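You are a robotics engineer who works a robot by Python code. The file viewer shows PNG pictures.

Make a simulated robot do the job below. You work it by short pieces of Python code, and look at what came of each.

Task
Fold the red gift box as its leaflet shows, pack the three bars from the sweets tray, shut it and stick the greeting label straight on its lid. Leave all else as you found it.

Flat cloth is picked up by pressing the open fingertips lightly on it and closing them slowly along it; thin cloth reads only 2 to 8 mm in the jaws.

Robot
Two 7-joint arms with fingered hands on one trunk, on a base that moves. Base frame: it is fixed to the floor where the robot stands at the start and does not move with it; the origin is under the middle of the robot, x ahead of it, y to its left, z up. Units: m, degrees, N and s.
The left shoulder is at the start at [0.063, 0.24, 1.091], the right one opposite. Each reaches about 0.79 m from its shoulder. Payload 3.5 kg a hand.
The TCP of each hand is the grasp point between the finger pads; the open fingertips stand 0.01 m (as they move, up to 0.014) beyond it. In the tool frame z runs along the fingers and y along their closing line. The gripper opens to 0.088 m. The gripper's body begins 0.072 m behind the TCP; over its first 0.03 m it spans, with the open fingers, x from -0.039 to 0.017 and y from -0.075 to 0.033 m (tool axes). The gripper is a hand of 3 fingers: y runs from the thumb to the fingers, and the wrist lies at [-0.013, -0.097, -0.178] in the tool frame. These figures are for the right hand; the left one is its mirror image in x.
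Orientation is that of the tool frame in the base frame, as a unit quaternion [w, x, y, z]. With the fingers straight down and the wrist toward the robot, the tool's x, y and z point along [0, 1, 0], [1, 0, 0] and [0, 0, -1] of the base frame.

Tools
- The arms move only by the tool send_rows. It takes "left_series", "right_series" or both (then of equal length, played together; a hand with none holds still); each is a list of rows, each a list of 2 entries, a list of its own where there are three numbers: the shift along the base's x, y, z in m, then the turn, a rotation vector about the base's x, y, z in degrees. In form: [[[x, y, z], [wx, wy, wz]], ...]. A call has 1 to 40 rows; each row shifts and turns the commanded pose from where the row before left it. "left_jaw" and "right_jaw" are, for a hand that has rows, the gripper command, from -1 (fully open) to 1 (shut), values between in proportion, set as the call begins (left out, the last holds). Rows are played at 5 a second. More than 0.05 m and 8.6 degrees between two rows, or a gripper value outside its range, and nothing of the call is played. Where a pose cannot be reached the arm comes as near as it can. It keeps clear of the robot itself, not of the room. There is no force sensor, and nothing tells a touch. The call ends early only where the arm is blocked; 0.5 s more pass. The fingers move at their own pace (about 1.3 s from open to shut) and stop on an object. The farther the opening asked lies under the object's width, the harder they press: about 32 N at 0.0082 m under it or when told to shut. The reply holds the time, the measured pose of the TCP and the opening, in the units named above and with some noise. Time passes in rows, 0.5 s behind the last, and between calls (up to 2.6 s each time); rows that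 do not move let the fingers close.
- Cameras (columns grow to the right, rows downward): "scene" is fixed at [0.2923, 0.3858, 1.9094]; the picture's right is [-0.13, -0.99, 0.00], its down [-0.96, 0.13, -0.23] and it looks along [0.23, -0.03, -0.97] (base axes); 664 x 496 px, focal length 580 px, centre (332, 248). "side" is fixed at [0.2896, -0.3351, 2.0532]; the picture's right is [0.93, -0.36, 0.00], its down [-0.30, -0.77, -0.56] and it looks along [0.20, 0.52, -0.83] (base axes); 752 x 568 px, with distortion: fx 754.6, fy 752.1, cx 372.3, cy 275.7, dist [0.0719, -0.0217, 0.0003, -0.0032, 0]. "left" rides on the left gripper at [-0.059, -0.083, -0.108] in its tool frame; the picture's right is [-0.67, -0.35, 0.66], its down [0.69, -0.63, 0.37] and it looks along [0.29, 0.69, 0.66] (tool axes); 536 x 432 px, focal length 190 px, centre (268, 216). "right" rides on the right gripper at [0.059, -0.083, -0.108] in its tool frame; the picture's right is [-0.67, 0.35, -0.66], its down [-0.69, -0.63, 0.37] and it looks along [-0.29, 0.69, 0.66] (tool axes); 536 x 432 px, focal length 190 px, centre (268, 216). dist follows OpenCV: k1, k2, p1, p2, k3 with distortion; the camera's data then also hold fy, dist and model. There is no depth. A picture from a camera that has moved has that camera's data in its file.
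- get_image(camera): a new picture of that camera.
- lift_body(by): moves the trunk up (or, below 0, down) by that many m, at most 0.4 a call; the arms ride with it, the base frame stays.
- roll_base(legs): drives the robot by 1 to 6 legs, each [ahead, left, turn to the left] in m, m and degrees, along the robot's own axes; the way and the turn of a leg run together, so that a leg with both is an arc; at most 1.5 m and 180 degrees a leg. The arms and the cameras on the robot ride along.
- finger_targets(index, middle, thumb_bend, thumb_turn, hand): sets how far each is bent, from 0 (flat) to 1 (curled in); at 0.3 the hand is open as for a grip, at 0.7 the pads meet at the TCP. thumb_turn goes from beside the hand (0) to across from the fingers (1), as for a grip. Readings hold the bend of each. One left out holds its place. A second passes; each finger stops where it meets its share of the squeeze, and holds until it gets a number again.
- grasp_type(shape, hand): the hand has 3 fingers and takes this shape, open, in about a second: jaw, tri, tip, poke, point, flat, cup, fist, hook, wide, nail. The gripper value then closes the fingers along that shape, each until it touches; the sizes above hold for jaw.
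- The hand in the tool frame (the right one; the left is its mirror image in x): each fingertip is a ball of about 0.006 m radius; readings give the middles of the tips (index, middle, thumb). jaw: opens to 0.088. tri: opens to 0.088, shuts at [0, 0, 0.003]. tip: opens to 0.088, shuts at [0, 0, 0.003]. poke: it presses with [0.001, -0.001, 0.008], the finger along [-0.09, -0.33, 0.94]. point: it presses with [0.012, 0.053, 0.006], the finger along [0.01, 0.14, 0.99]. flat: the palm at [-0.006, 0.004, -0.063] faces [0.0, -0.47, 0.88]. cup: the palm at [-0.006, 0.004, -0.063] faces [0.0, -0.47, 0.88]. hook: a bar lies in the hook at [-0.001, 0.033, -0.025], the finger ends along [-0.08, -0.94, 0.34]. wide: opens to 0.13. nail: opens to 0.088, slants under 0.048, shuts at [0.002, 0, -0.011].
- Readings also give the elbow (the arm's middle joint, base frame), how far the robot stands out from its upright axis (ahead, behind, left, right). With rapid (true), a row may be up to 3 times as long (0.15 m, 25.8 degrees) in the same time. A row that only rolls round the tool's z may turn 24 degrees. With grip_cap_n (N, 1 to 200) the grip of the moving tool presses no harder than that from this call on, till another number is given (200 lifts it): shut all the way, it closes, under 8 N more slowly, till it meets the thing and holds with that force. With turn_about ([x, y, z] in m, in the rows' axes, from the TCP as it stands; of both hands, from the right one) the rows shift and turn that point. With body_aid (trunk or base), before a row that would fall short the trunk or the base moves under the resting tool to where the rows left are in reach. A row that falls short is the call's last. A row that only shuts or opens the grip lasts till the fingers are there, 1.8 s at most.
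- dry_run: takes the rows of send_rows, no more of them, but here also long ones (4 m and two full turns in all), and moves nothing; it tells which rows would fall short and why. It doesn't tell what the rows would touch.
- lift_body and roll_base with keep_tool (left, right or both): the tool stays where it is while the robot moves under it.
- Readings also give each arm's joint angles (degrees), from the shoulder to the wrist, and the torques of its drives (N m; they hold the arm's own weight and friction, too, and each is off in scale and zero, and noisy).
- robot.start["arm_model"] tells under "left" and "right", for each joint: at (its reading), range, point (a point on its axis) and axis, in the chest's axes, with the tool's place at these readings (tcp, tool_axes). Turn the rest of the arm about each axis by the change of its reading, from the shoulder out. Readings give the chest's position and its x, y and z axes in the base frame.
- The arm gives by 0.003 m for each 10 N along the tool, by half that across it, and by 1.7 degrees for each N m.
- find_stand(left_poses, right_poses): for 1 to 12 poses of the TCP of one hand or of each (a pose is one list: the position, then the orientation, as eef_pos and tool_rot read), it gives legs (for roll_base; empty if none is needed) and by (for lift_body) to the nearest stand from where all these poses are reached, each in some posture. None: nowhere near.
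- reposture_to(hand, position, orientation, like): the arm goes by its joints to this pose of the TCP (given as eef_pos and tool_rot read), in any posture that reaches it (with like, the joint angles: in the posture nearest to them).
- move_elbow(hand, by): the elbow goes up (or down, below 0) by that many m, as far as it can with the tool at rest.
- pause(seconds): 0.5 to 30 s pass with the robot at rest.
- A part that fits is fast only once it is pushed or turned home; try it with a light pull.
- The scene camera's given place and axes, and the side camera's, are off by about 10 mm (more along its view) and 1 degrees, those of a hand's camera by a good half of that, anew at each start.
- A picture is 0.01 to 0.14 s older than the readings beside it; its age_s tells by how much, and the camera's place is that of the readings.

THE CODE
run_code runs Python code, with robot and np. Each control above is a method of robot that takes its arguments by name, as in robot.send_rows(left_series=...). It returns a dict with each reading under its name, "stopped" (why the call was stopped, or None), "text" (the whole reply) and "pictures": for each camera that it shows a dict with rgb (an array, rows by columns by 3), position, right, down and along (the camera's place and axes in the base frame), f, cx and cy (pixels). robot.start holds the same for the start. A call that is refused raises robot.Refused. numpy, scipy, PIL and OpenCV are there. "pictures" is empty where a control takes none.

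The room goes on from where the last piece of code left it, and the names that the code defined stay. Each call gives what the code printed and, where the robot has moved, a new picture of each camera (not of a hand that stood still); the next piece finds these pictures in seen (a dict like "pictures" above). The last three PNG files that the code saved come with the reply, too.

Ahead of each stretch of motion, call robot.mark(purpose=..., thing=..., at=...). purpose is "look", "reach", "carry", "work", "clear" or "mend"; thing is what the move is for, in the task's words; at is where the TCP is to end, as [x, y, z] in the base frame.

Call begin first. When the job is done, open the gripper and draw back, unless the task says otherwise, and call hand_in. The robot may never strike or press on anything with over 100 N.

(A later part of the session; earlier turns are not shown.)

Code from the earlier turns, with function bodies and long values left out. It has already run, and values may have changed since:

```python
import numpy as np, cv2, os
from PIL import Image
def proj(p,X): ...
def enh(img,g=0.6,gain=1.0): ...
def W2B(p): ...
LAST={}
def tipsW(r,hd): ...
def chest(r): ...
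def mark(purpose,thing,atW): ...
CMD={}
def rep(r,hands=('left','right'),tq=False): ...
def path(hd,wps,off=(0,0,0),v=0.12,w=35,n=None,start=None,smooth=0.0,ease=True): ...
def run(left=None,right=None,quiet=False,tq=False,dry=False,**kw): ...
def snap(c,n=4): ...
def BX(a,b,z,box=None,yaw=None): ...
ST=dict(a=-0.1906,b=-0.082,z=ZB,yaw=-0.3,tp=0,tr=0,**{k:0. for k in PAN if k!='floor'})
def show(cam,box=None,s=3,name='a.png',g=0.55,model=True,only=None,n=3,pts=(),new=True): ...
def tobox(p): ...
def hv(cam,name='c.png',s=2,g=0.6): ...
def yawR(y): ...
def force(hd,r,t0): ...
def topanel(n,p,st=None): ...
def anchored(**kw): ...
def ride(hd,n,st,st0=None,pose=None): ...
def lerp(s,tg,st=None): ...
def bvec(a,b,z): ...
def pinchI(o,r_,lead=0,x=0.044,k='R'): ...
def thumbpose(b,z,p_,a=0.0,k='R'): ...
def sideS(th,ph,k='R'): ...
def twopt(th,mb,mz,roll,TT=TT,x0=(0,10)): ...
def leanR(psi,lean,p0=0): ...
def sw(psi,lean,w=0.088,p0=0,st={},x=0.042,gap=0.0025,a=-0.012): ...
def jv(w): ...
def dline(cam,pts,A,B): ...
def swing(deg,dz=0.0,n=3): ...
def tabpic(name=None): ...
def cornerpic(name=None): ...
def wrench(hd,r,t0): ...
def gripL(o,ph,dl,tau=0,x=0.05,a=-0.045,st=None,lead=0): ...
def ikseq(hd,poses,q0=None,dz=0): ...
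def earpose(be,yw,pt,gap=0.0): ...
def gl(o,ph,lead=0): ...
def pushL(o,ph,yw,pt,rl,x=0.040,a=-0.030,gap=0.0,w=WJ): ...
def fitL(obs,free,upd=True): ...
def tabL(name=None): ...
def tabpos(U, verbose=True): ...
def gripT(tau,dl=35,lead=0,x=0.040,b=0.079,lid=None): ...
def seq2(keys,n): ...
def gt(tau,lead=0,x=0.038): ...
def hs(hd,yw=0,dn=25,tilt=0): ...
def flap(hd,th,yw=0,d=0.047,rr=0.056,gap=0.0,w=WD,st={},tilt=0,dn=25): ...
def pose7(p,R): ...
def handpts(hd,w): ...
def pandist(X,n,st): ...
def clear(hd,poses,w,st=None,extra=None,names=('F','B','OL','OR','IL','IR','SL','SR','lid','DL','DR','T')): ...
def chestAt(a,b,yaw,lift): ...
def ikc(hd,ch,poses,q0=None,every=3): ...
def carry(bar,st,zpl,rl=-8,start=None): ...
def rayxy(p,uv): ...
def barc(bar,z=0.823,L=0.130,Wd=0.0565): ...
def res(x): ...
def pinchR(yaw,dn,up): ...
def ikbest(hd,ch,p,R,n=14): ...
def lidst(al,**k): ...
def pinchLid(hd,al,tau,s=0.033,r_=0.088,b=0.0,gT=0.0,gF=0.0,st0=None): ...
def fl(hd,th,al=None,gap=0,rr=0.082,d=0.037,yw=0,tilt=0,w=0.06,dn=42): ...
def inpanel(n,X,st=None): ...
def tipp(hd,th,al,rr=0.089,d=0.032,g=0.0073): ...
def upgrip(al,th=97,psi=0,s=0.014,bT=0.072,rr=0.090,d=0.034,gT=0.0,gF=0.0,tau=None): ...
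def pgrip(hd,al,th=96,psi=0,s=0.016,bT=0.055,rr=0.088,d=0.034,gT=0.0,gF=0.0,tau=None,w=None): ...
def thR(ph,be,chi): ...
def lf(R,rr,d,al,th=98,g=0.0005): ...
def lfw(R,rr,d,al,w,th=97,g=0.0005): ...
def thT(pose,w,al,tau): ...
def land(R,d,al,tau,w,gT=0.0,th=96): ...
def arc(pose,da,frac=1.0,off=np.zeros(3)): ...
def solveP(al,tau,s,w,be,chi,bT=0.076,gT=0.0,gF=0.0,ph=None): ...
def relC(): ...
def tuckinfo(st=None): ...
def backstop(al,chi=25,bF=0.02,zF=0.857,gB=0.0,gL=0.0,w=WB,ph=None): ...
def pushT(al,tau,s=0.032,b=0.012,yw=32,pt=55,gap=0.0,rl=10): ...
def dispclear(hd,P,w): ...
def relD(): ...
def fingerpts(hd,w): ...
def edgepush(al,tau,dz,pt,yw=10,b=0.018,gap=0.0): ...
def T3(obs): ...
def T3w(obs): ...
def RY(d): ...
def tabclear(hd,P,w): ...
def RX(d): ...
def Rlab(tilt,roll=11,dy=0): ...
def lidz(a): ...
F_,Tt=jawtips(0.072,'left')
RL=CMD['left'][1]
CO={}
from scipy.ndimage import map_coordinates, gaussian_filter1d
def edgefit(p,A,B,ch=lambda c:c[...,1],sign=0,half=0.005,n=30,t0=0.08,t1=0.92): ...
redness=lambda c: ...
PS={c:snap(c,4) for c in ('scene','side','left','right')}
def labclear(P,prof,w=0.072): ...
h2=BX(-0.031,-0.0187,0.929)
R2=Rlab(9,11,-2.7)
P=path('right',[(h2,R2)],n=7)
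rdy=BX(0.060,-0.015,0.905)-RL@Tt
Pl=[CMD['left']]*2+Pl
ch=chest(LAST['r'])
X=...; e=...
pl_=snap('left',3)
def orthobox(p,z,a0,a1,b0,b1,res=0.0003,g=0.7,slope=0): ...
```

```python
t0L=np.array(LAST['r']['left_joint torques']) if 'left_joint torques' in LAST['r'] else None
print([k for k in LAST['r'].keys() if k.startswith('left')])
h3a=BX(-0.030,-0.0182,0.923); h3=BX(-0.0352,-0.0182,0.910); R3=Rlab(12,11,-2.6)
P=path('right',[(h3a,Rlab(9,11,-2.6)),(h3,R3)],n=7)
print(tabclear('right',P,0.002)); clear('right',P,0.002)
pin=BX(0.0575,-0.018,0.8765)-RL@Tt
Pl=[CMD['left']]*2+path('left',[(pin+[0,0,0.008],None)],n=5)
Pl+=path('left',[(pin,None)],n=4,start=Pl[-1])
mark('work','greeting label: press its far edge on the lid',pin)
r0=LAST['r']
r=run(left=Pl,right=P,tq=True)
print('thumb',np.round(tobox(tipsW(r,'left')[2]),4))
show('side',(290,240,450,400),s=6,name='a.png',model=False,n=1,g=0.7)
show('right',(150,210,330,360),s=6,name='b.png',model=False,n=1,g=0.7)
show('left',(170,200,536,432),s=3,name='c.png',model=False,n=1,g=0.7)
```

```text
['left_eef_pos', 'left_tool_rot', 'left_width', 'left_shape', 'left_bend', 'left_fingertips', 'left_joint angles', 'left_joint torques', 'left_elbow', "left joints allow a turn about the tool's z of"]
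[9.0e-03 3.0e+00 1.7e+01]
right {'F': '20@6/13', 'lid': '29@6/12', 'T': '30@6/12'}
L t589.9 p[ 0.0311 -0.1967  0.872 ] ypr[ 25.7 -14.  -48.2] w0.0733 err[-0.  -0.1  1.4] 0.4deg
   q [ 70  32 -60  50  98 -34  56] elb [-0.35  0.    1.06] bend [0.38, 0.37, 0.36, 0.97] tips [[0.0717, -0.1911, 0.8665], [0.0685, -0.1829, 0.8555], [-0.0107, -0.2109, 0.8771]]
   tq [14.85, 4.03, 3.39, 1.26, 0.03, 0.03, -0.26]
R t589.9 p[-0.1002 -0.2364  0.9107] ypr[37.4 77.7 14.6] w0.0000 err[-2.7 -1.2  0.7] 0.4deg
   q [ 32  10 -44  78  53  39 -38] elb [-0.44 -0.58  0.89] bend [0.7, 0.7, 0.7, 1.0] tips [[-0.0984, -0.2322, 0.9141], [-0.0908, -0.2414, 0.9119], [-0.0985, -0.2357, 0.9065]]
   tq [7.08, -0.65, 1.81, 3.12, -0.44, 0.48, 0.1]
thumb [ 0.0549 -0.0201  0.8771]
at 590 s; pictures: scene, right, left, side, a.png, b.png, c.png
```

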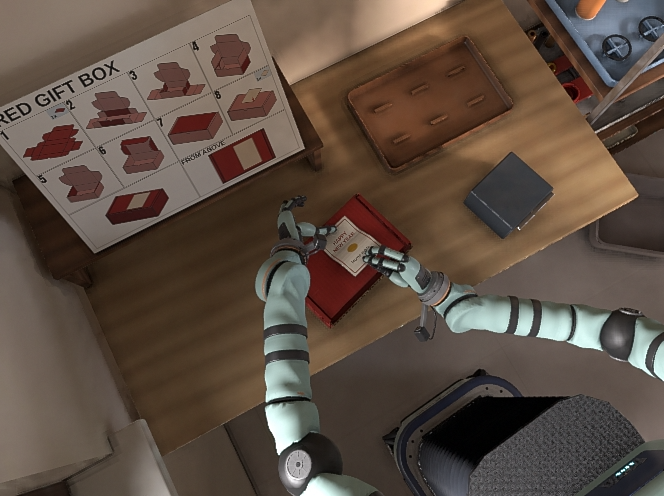

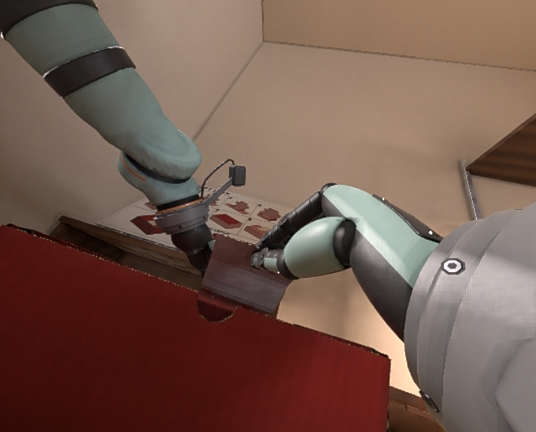

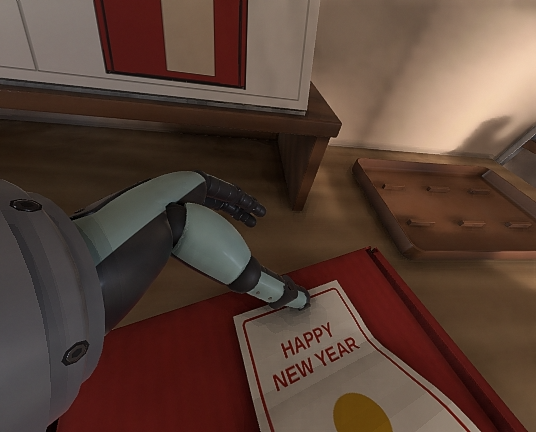

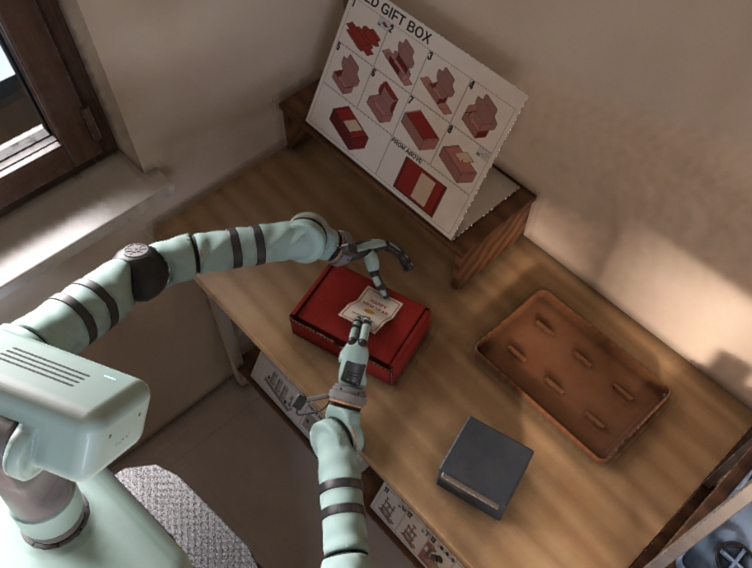

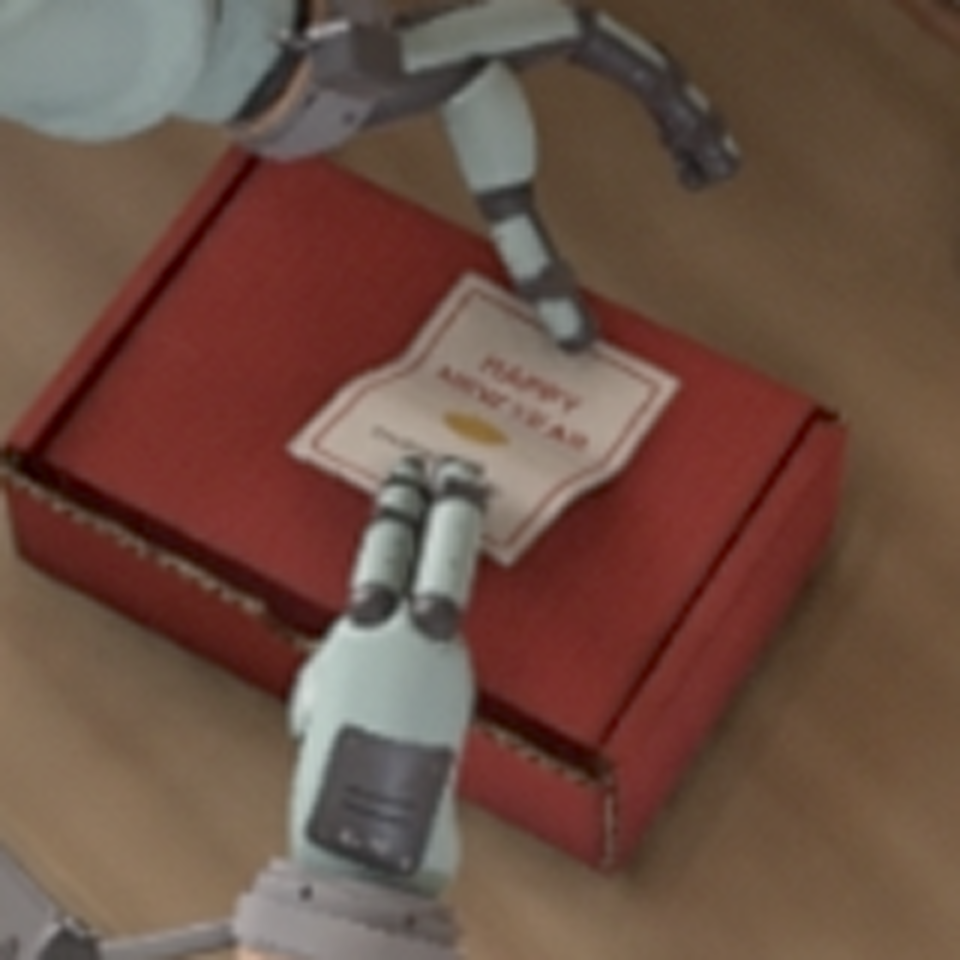

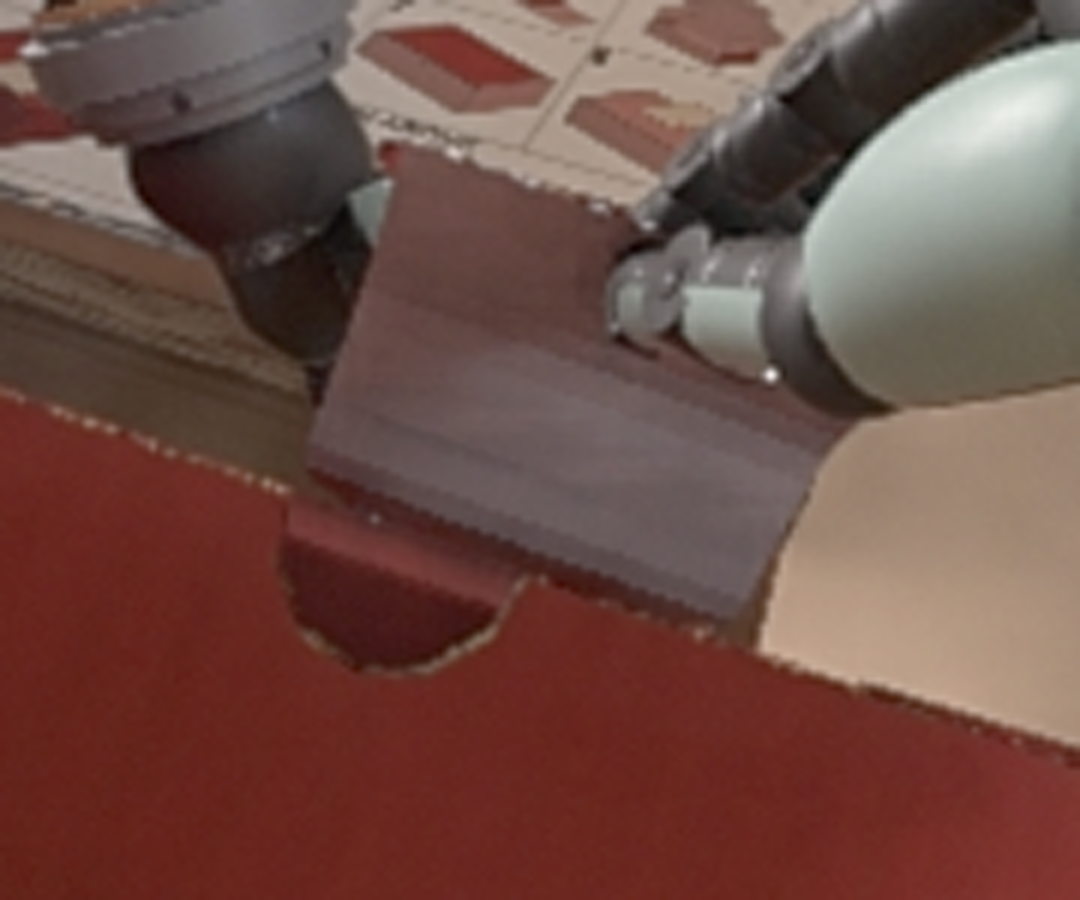

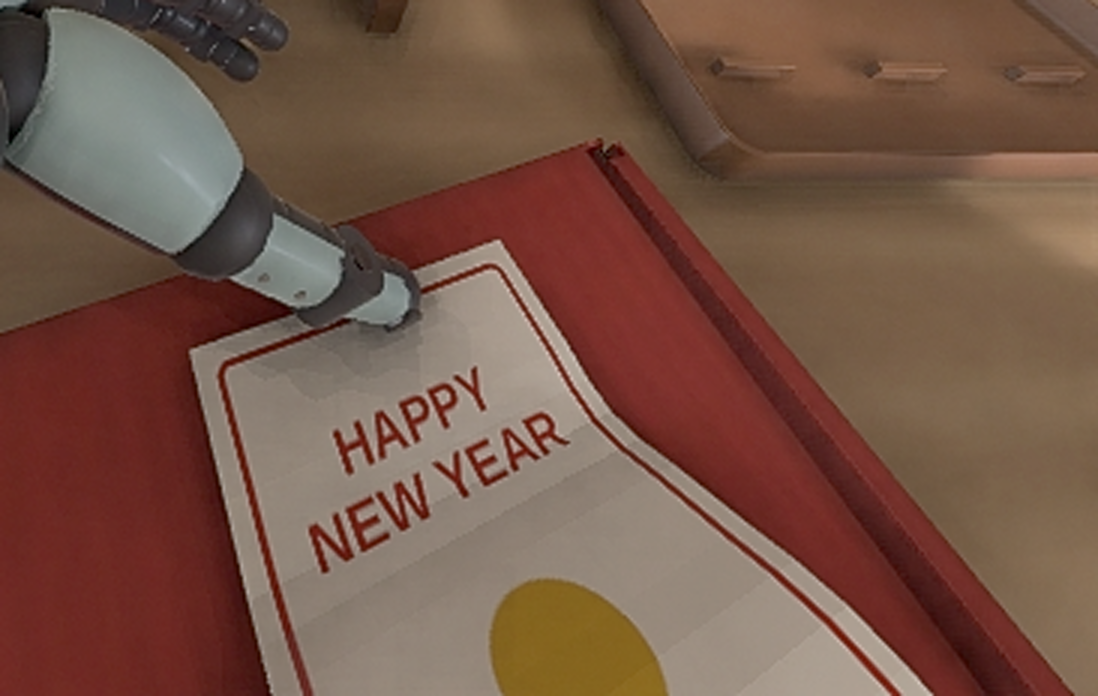

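```python
print(force('left',r,np.array(r0['left_joint torques'])))
pl_=snap('left',2); psd=snap('side',2); psc=snap('scene',2)
sl=np.tan(np.radians(3.8))
Image.fromarray(orthobox(pl_,0.8715,-0.02,0.1,-0.13,0.13,0.00025,slope=sl)).save('a.png')
Image.fromarray(orthobox(psd,0.8715,-0.09,0.1,-0.13,0.13,0.00025,slope=sl)).save('b.png')
Image.fromarray(orthobox(psc,0.8715,-0.09,0.1,-0.13,0.13,0.00025,slope=sl)).save('c.png')
for k,ob in [('TL',[('left',(189,351)),('side',(468,271))]),('TR',[('left',(498,239)),('side',(681,379))]),('BL',[('side',(288,447)),('right',(402,143))])]:
    X,e=T3w(ob); CO[k]=X; print(k,np.round(tobox(X),4),e)
```

```text
[ 3.4 -2.5 -4.9]
TL [0.0619 0.0202 0.869 ] [array([ 0.5, -1.1]), array([-0.3,  0.1])]
TR [ 0.0612 -0.0571  0.8674] [array([-0.1, -1.1]), array([-0.3,  0.3])]
BL [-0.0422  0.0188  0.912 ] [array([0.4, 0.2]), array([-0.8, -0.7])]
at 590 s; pictures: a.png, b.png, c.png
```

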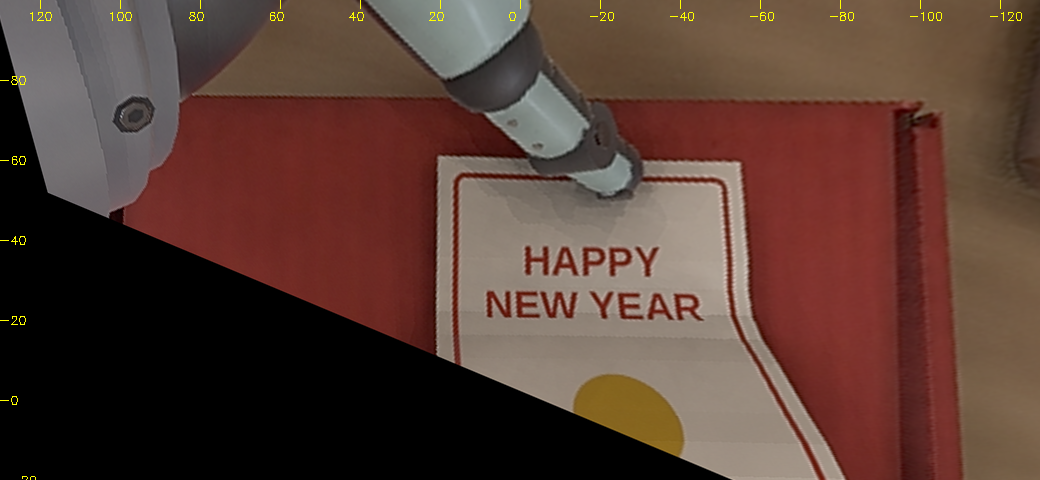

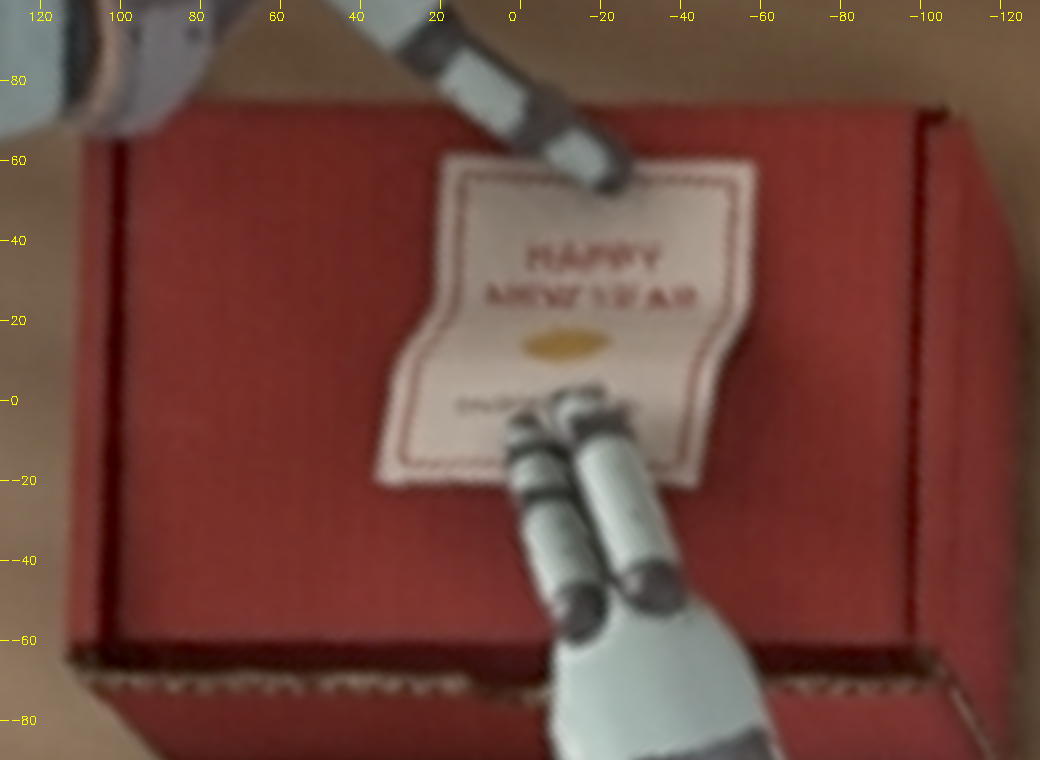

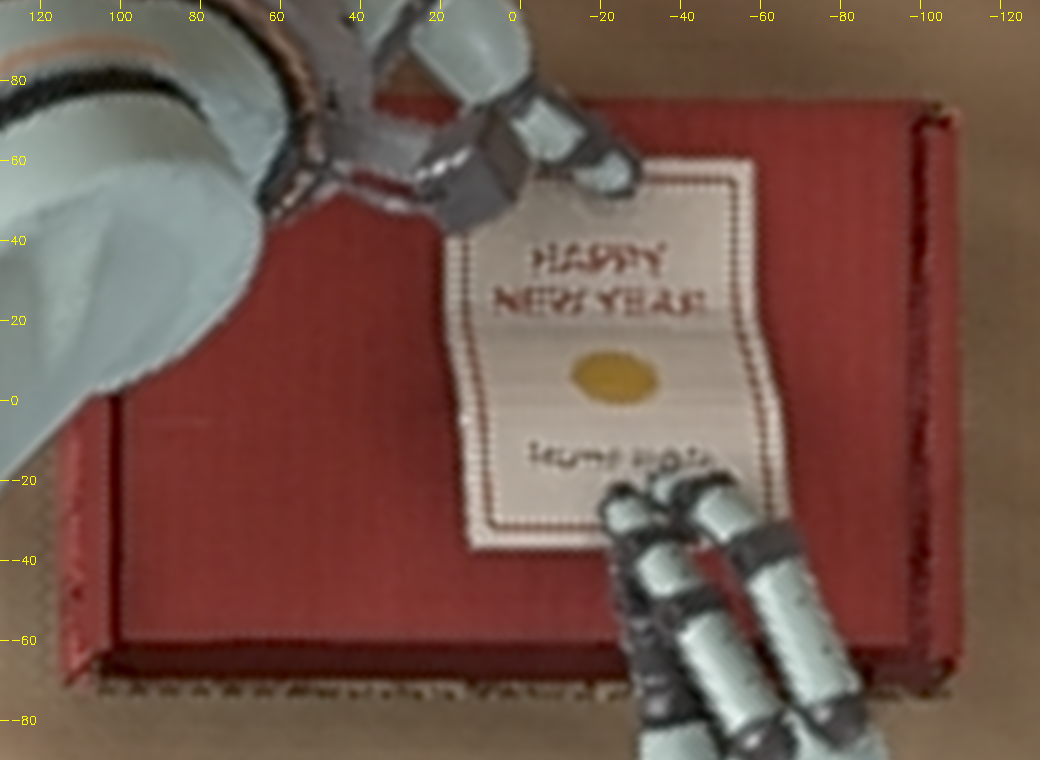

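```python
h4=BX(-0.0405,-0.0182,0.896); R4=Rlab(15.5,11,-2.3)
P=path('right',[(h4,R4)],n=5)
print(tabclear('right',P,0.002)); clear('right',P,0.002)
P2=[(h4+[0,0,0.002],R4),(h4+[0,0,0.004],R4)]
P2+=path('right',[(BX(-0.068,-0.028,0.904),R4),(BX(-0.105,-0.045,0.92),R4)],start=P2[-1],v=0.06,smooth=0.2)
print(tabclear('right',P2,0.018)); clear('right',P2,0.018)
ch=chest(LAST['r']); ikc('right',ch,P+P2,every=5)
mark('work','greeting label: lay it down on the lid',h4)
r=run(right=P,tq=True)
mark('clear','greeting label',P2[-1][0])
r=run(right=P2,right_jaw=jv(0.018))
show('side',(290,240,450,400),s=6,name='a.png',model=False,n=1,g=0.7)
hv('right','b.png')
show('left',(170,200,536,432),s=3,name='c.png',model=False,n=1,g=0.7)
```

```text
[1.0e-02 0.0e+00 1.7e+01]
right {'F': '10@4/12', 'lid': '16@4/11', 'T': '19@4/11'}
[1.3e-02 0.0e+00 1.7e+01]
right {'F': '7@0/12', 'lid': '12@0/10', 'T': '14@0/11'}
   0 [ 33  10 -44  76  54  39 -37] e0.0001 m 32 elb [-0.43 -0.57  0.89] wr [-0.25 -0.35  0.85]
   5 [ 31   9 -43  78  57  36 -39] e0.0000 m 32 elb [-0.44 -0.58  0.89] wr [-0.26 -0.36  0.85]
   10 [ 24  12 -41  89  59  31 -43] e0.0000 m 34 elb [-0.47 -0.6   0.87] wr [-0.29 -0.38  0.86]
   14 [ 18  13 -38  99  63  26 -47] e0.0001 m 36 elb [-0.51 -0.61  0.86] wr [-0.31 -0.4   0.87]
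R t591.4 p[-0.1051 -0.2379  0.8949] ypr[37.  74.  16.4] w0.0000 err[-2.6 -1.2 -1.1] 0.3deg
   q [ 30   9 -42  79  57  35 -39] elb [-0.44 -0.58  0.89] bend [0.7, 0.7, 0.7, 1.0] tips [[-0.1031, -0.2337, 0.8981], [-0.0956, -0.2428, 0.8955], [-0.1037, -0.2372, 0.8906]]
   tq [6.73, -0.13, 1.48, 2.54, -0.36, 0.33, 0.05]
R t593.8 p[-0.1582 -0.2821  0.92  ] ypr[36.9 74.  16.3] w0.0178 err[-1.7 -1.   0. ] 0.2deg
   q [ 17  14 -38 100  64  26 -49] elb [-0.51 -0.62  0.86] bend [0.62, 0.62, 0.62, 1.0] tips [[-0.1527, -0.2764, 0.9345], [-0.1455, -0.2878, 0.93], [-0.1622, -0.2791, 0.905]]
at 594 s; pictures: scene, right, left, side, a.png, b.png, c.png
```

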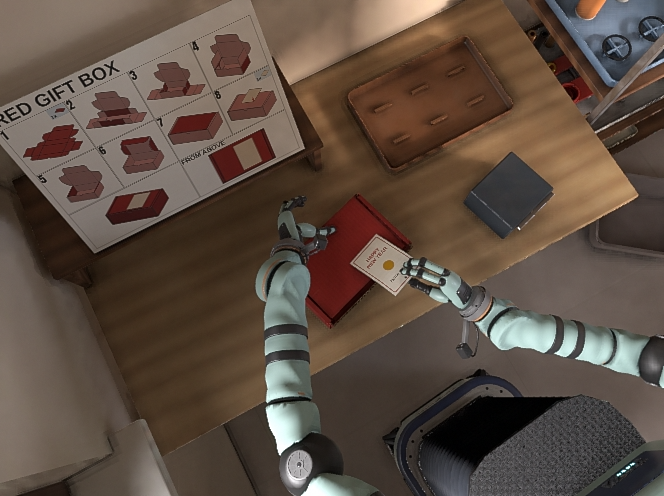

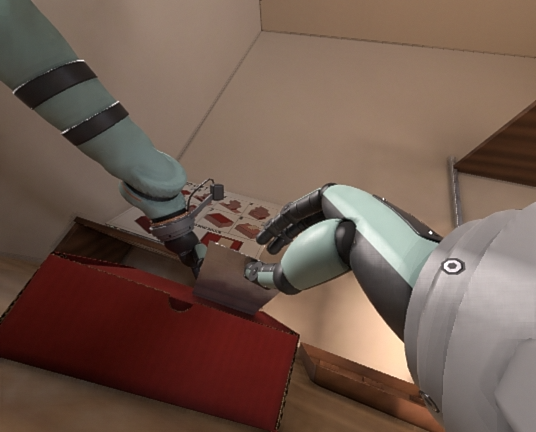

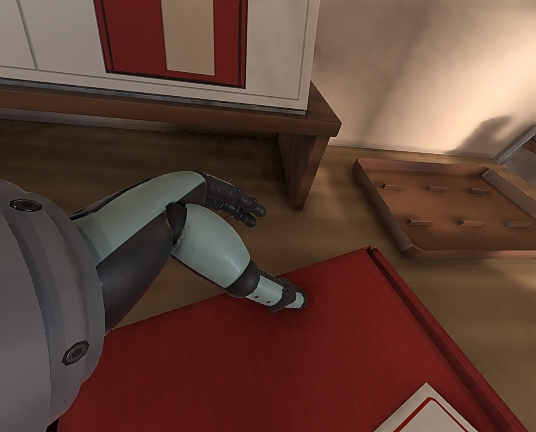

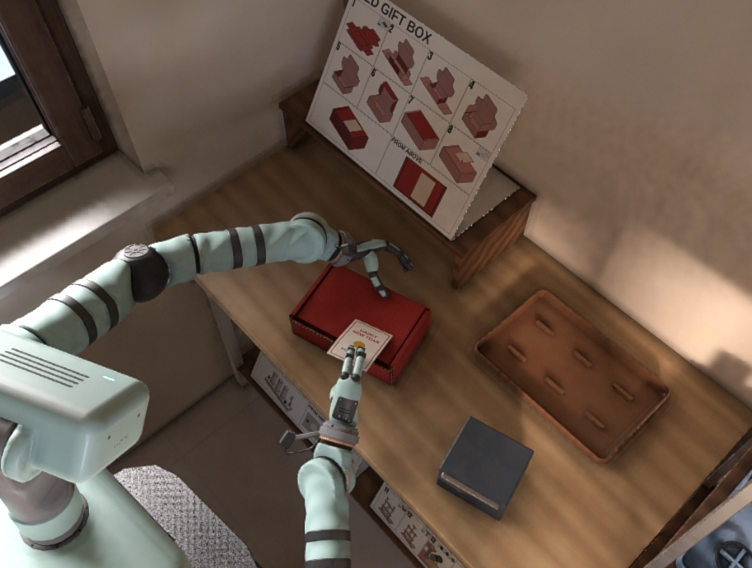

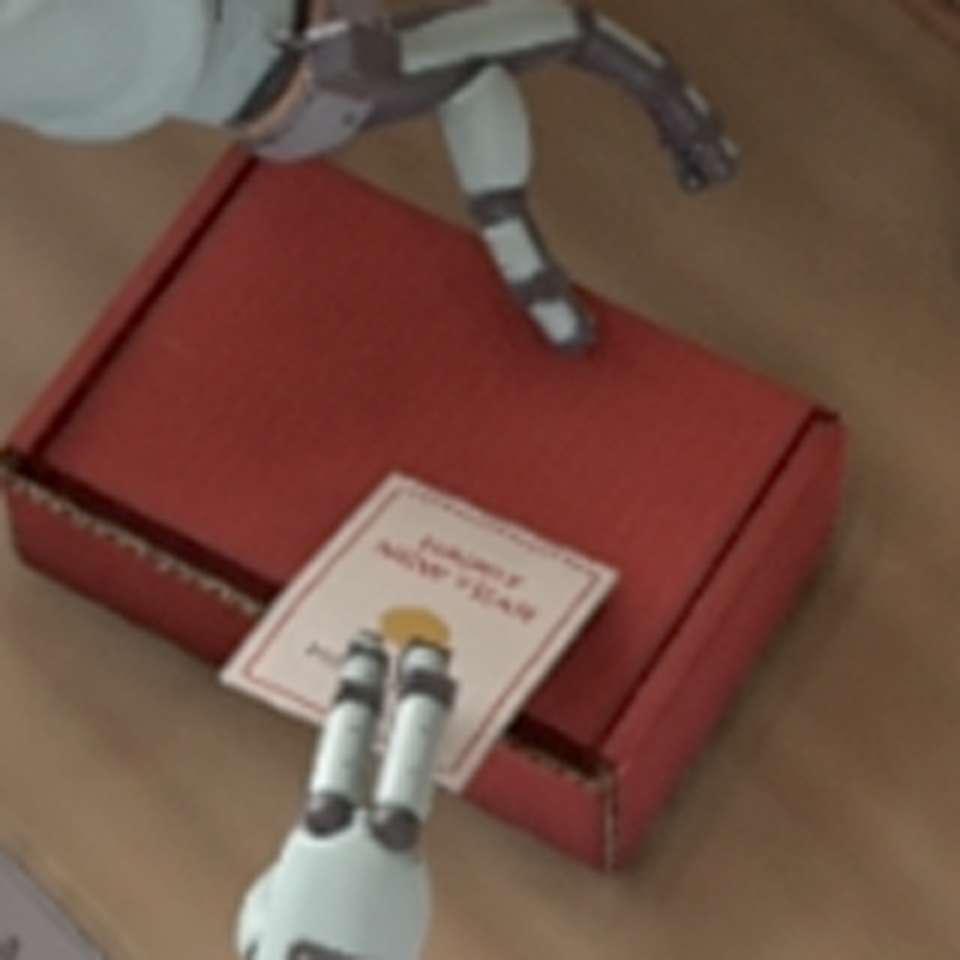

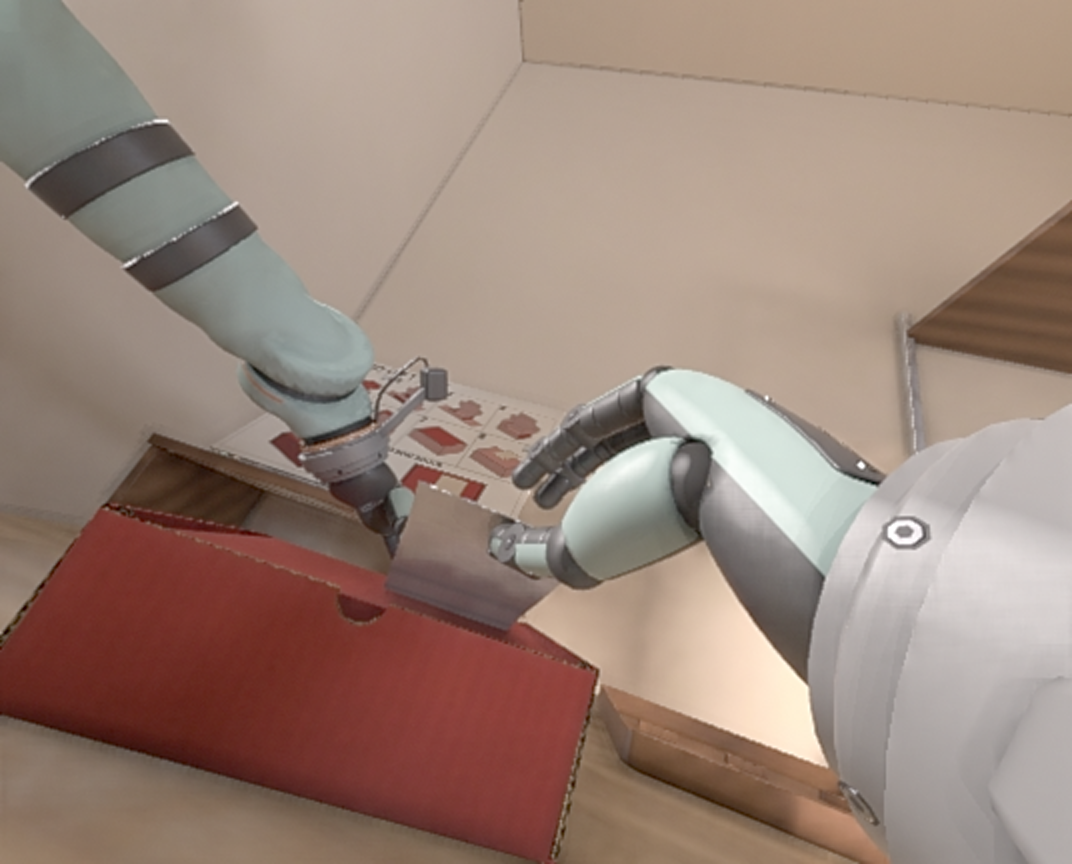

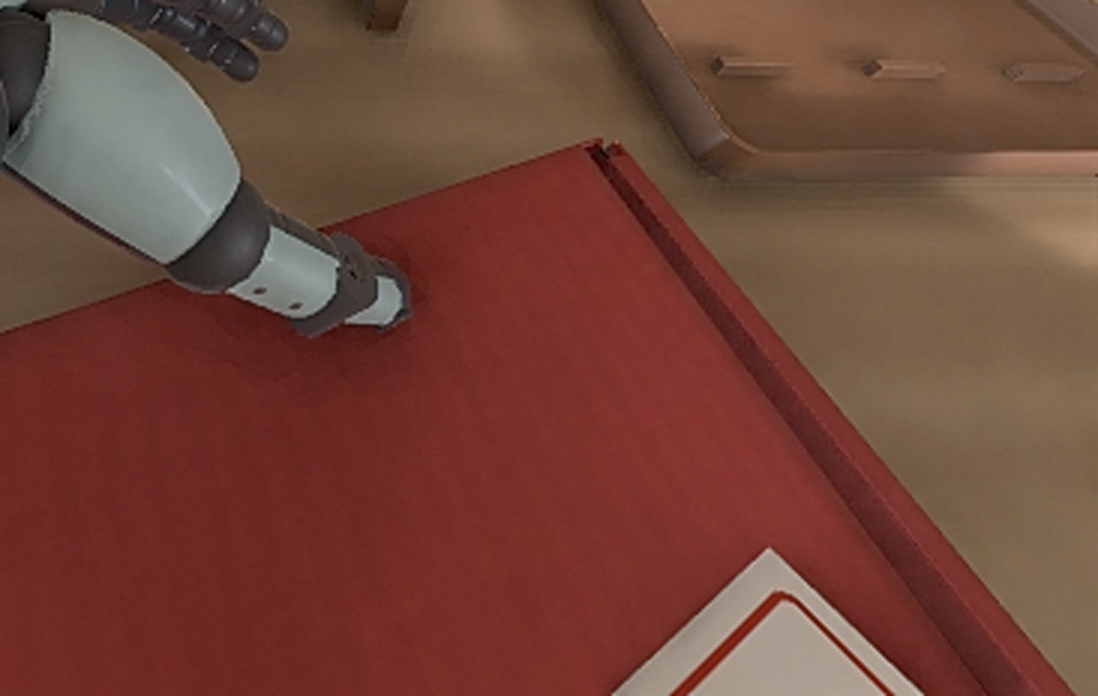

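```python
show('right',(180,215,310,330),s=9,name='a.png',model=False,n=4,g=0.7)
show('scene',(335,215,445,315),s=9,name='b.png',model=False,n=4,g=0.7)
show('side',(315,305,410,385),s=10,name='c.png',model=False,n=4,g=0.7)
rr=robot.get_image(camera='right'); print(rr['text'][:1800])
```

```text
taken
at 594 s; pictures: a.png, b.png, c.png
```

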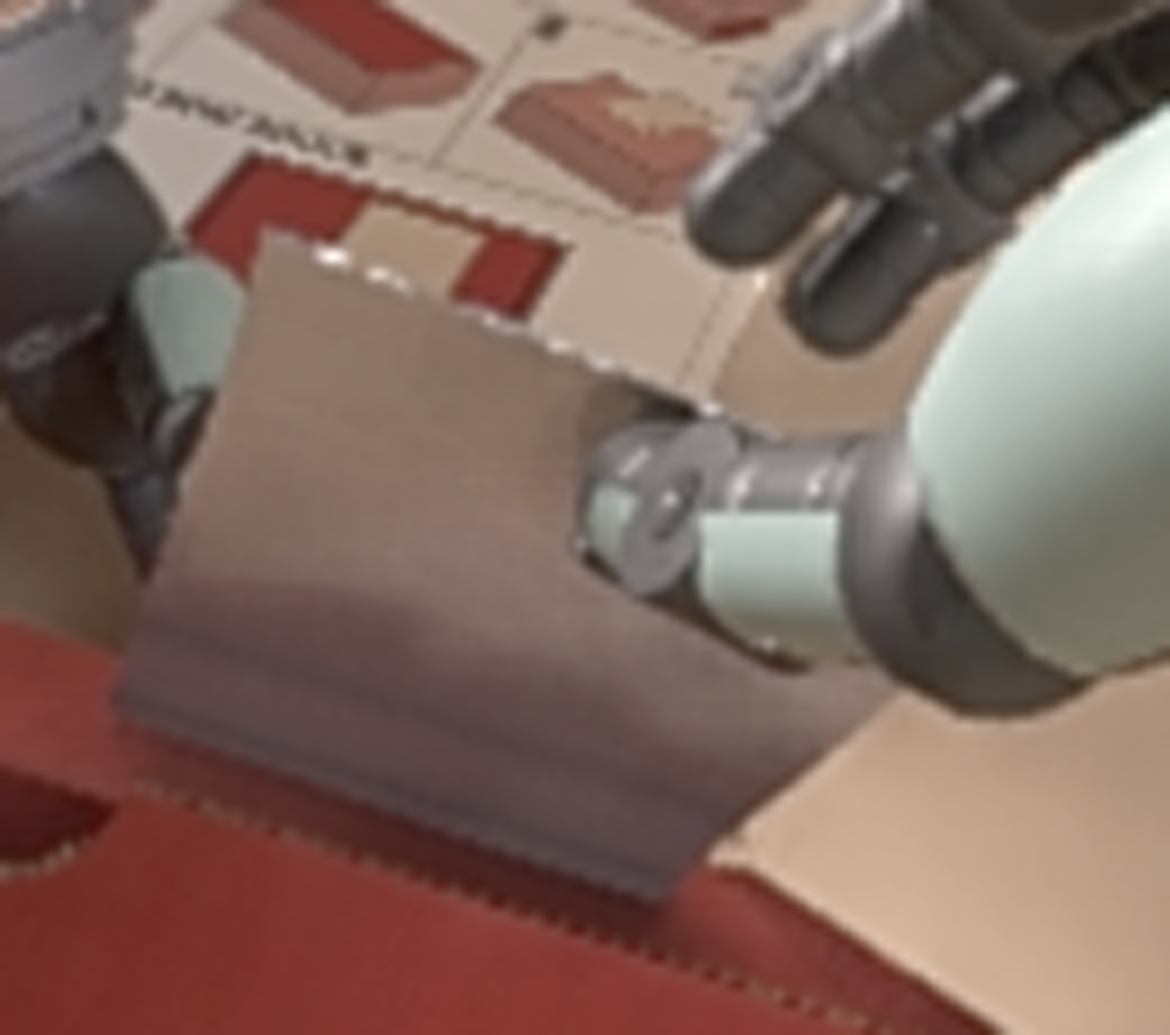

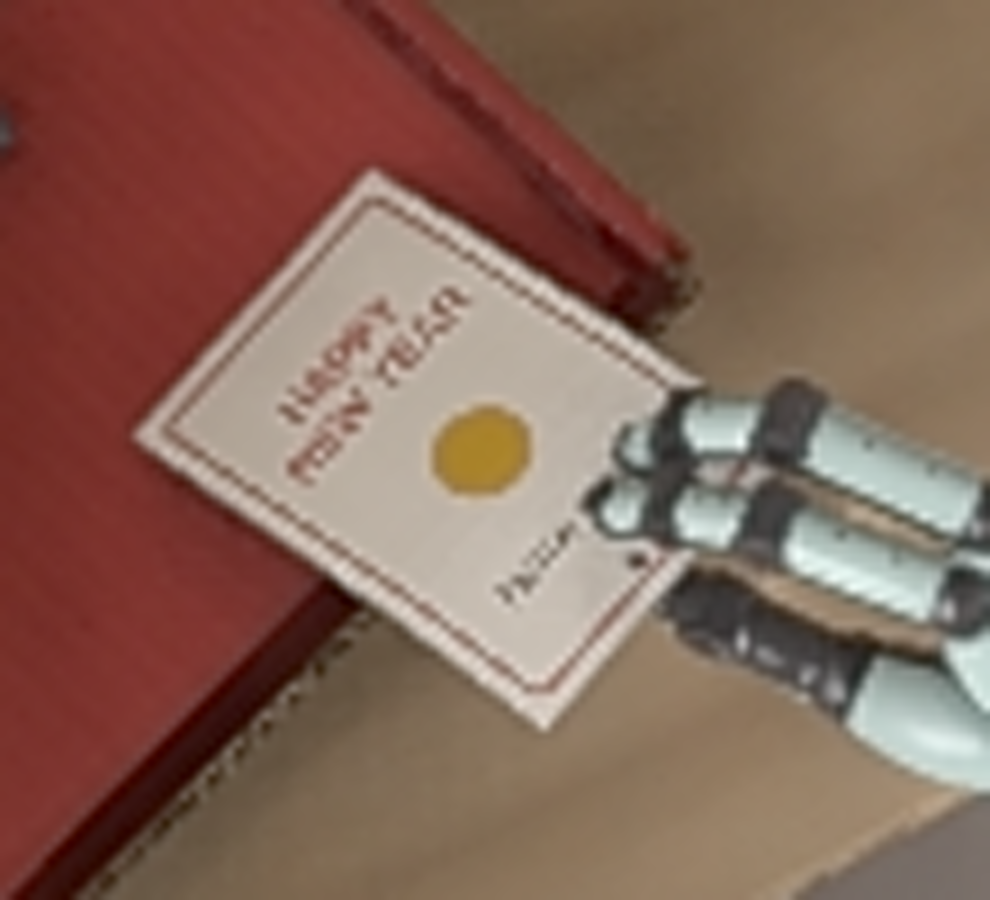

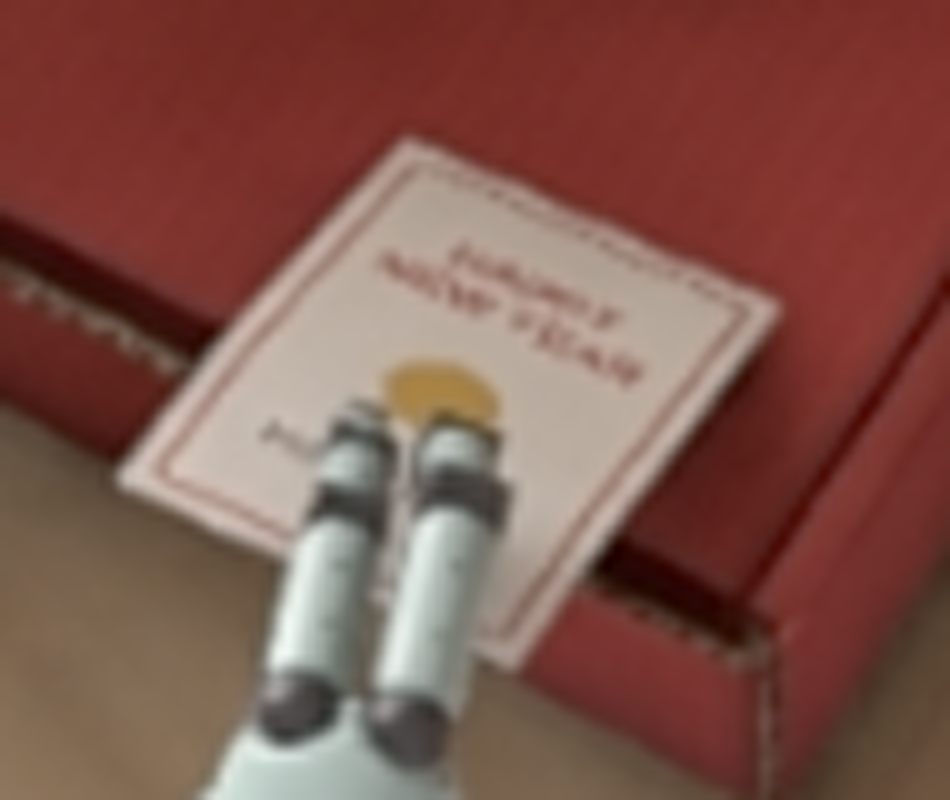

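```python
for k,ob in [('TL',[('scene',(130,436)),('side',(406,135))]),('TR',[('scene',(372,167)),('side',(784,303))]),('BL',[('scene',(546,735)),('side',(113,482))]),('dot',[('scene',(482,450)),('side',(442,397))]),('BLr',[('scene',(546,735)),('side',(113,482)),('right',(263,230))]),('TLr',[('scene',(130,436)),('side',(406,135)),('right',(108,708))]),('TRr',[('scene',(372,167)),('side',(784,303)),('right',(662,905))])]:
    X,e=T3w(ob); CO[k]=X; print(k,np.round(tobox(X),4),e)
r=LAST['r']
print('R tips',[np.round(tobox(t),4) for t in tipsW(r,'right')])
print('L tips',[np.round(tobox(t),4) for t in tipsW(r,'left')], r['left_bend'], r['left_joint torques'], r0['left_joint torques'])
print(force('left',r,np.array(r0['left_joint torques'])))
rep(r,['left'])
print(r['text'])
```

```text
TL [-0.0117  0.0025  0.8679] [array([0., 0.]), array([ 0., -0.])]
TR [-0.0077 -0.0752  0.8684] [array([0., 0.]), array([ 0., -0.])]
BL [-0.1185 -0.0042  0.9122] [array([0., 0.]), array([ 0., -0.])]
dot [-0.0689 -0.0403  0.8977] [array([0. , 0.1]), array([ 0.1, -0.1])]
BLr [-0.1189 -0.0049  0.9146] [array([ 0.6, -0.3]), array([ 0.2, -0.3]), array([-1.7, -0.1])]
TLr [-0.0122  0.0018  0.8698] [array([ 0.5, -0.2]), array([ 0.2, -0.2]), array([-1., -0.])]
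TRr [-0.0077 -0.0755  0.8684] [array([ 0.2, -0. ]), array([0.2, 0.1]), array([-0.5, -0.2])]
R tips [array([-0.1   , -0.0416,  0.9345]), array([-0.0964, -0.0547,  0.93  ]), array([-0.1098, -0.0415,  0.905 ])]
L tips [array([ 0.1382, -0.0272,  0.8656]), array([ 0.1375, -0.0184,  0.8545]), array([ 0.0548, -0.0203,  0.8766])] [0.38, 0.37, 0.39, 0.99] [14.68, 4.3, 3.09, 1.24, -0.15, 0.12, -0.25] [16.7, 5.77, 4.32, 1.58, 0.01, 0.39, -0.12]
[ 3.  -2.1 -5. ]
L t593.8 p[ 0.0305 -0.1991  0.871 ] ypr[ 25.5 -13.8 -48. ] w0.0702 err[-0.7 -2.5  0.4] 0.3deg
   q [ 69  32 -60  49  98 -34  56] elb [-0.35  0.01  1.06] bend [0.38, 0.37, 0.39, 0.99] tips [[0.0711, -0.1935, 0.8656], [0.0678, -0.1853, 0.8545], [-0.0108, -0.2111, 0.8766]]
time_s: 593.8
left_eef_pos: [0.6153, 0.3803, 0.871]
left_tool_rot: [0.335, 0.38, 0.825, -0.251]
left_width: 0.0702
left_shape: jaw
left_bend: [0.38, 0.37, 0.39, 0.99]
left_fingertips: [[-0.0043, 0.041, 0.0032], [0.0098, 0.0418, 0.0039], [0.0005, -0.0433, 0.0015]]
left_joint angles: [69.4, 32.1, -60.3, 49.4, 98.0, -33.7, 55.9]
left_joint torques: [14.68, 4.3, 3.09, 1.24, -0.15, 0.12, -0.25]
left_elbow: [0.1832, 0.434, 1.0556]
right_eef_pos: [0.4694, 0.2347, 0.92]
right_tool_rot: [0.055, 0.299, 0.737, 0.604]
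right_width: 0.0178
right_shape: jaw
right_bend: [0.62, 0.62, 0.62, 1.0]
right_fingertips: [[0.0053, 0.0152, 0.0038], [-0.0089, 0.0144, 0.0029], [0.0004, -0.0155, 0.003]]
right_joint angles: [17.1, 13.7, -38.4, 99.5, 64.5, 26.1, -48.8]
right_joint torques: [5.08, 0.04, 0.92, 3.23, -0.41, 0.39, 0.07]
right_elbow: [0.2622, -0.2051, 0.8627]
right joints allow a turn about the tool's z of: [30.0, -220.0]
trunk travel left (down, up): [-0.234, 0.22]
robot x, y, heading: [0.0231, -0.0026, 26.7]
stands out: [0.762, 0.258, 0.385, 0.356]
chest position: [0.0311, 0.0032, 1.1582]
chest axes: [[0.8871, 0.4425, -0.1309], [-0.4464, 0.8948, -0.0003], [0.117, 0.0587, 0.9914]]
at 594 s; pictures: none, as the robot has not moved
```

```python
mark('mend','greeting label: lift it to set it anew',BX(-0.098,-0.043,0.94))
Pl=path('left',[(BX(0.056,-0.016,0.89)-RL@Tt,None),(BX(0.066,-0.012,0.912)-RL@Tt,None)],n=6)
P=path('right',[(BX(-0.103,-0.0445,0.932),None),(BX(-0.098,-0.043,0.941),None)],n=6)
r=run(left=Pl,right=P,tq=True)
show('right',(180,215,310,330),s=9,name='a.png',model=False,n=2,g=0.7)
show('scene',(335,215,445,315),s=9,name='b.png',model=False,n=2,g=0.7)
show('side',(315,295,410,375),s=10,name='c.png',model=False,n=2,g=0.7)
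```

```text
L t595.4 p[ 0.036  -0.1905  0.9066] ypr[ 25.4 -13.4 -48.1] w0.0712 err[-1.5 -2.2  0.5] 0.2deg
   q [ 73  35 -62  52 100 -36  59] elb [-0.35  0.01  1.08] bend [0.38, 0.37, 0.38, 0.98] tips [[0.0767, -0.1849, 0.9014], [0.0735, -0.1767, 0.8903], [-0.0052, -0.2027, 0.9119]]
   tq [16.64, 4.85, 4.64, 1.38, 0.17, 0.36, -0.15]
R t595.4 p[-0.1525 -0.2776  0.9426] ypr[36.9 74.  16.3] w0.0183 err[-2.1 -0.5  1.6] 0.2deg
   q [ 16  10 -34 102  70  19 -54] elb [-0.52 -0.6   0.86] bend [0.62, 0.62, 0.62, 1.0] tips [[-0.147, -0.2719, 0.9571], [-0.1397, -0.2833, 0.9526], [-0.1564, -0.2755, 0.9271]]
   tq [4.69, -0.22, 0.72, 3.26, -0.37, 0.36, 0.11]
at 595 s; pictures: scene, right, left, side, a.png, b.png, c.png
```

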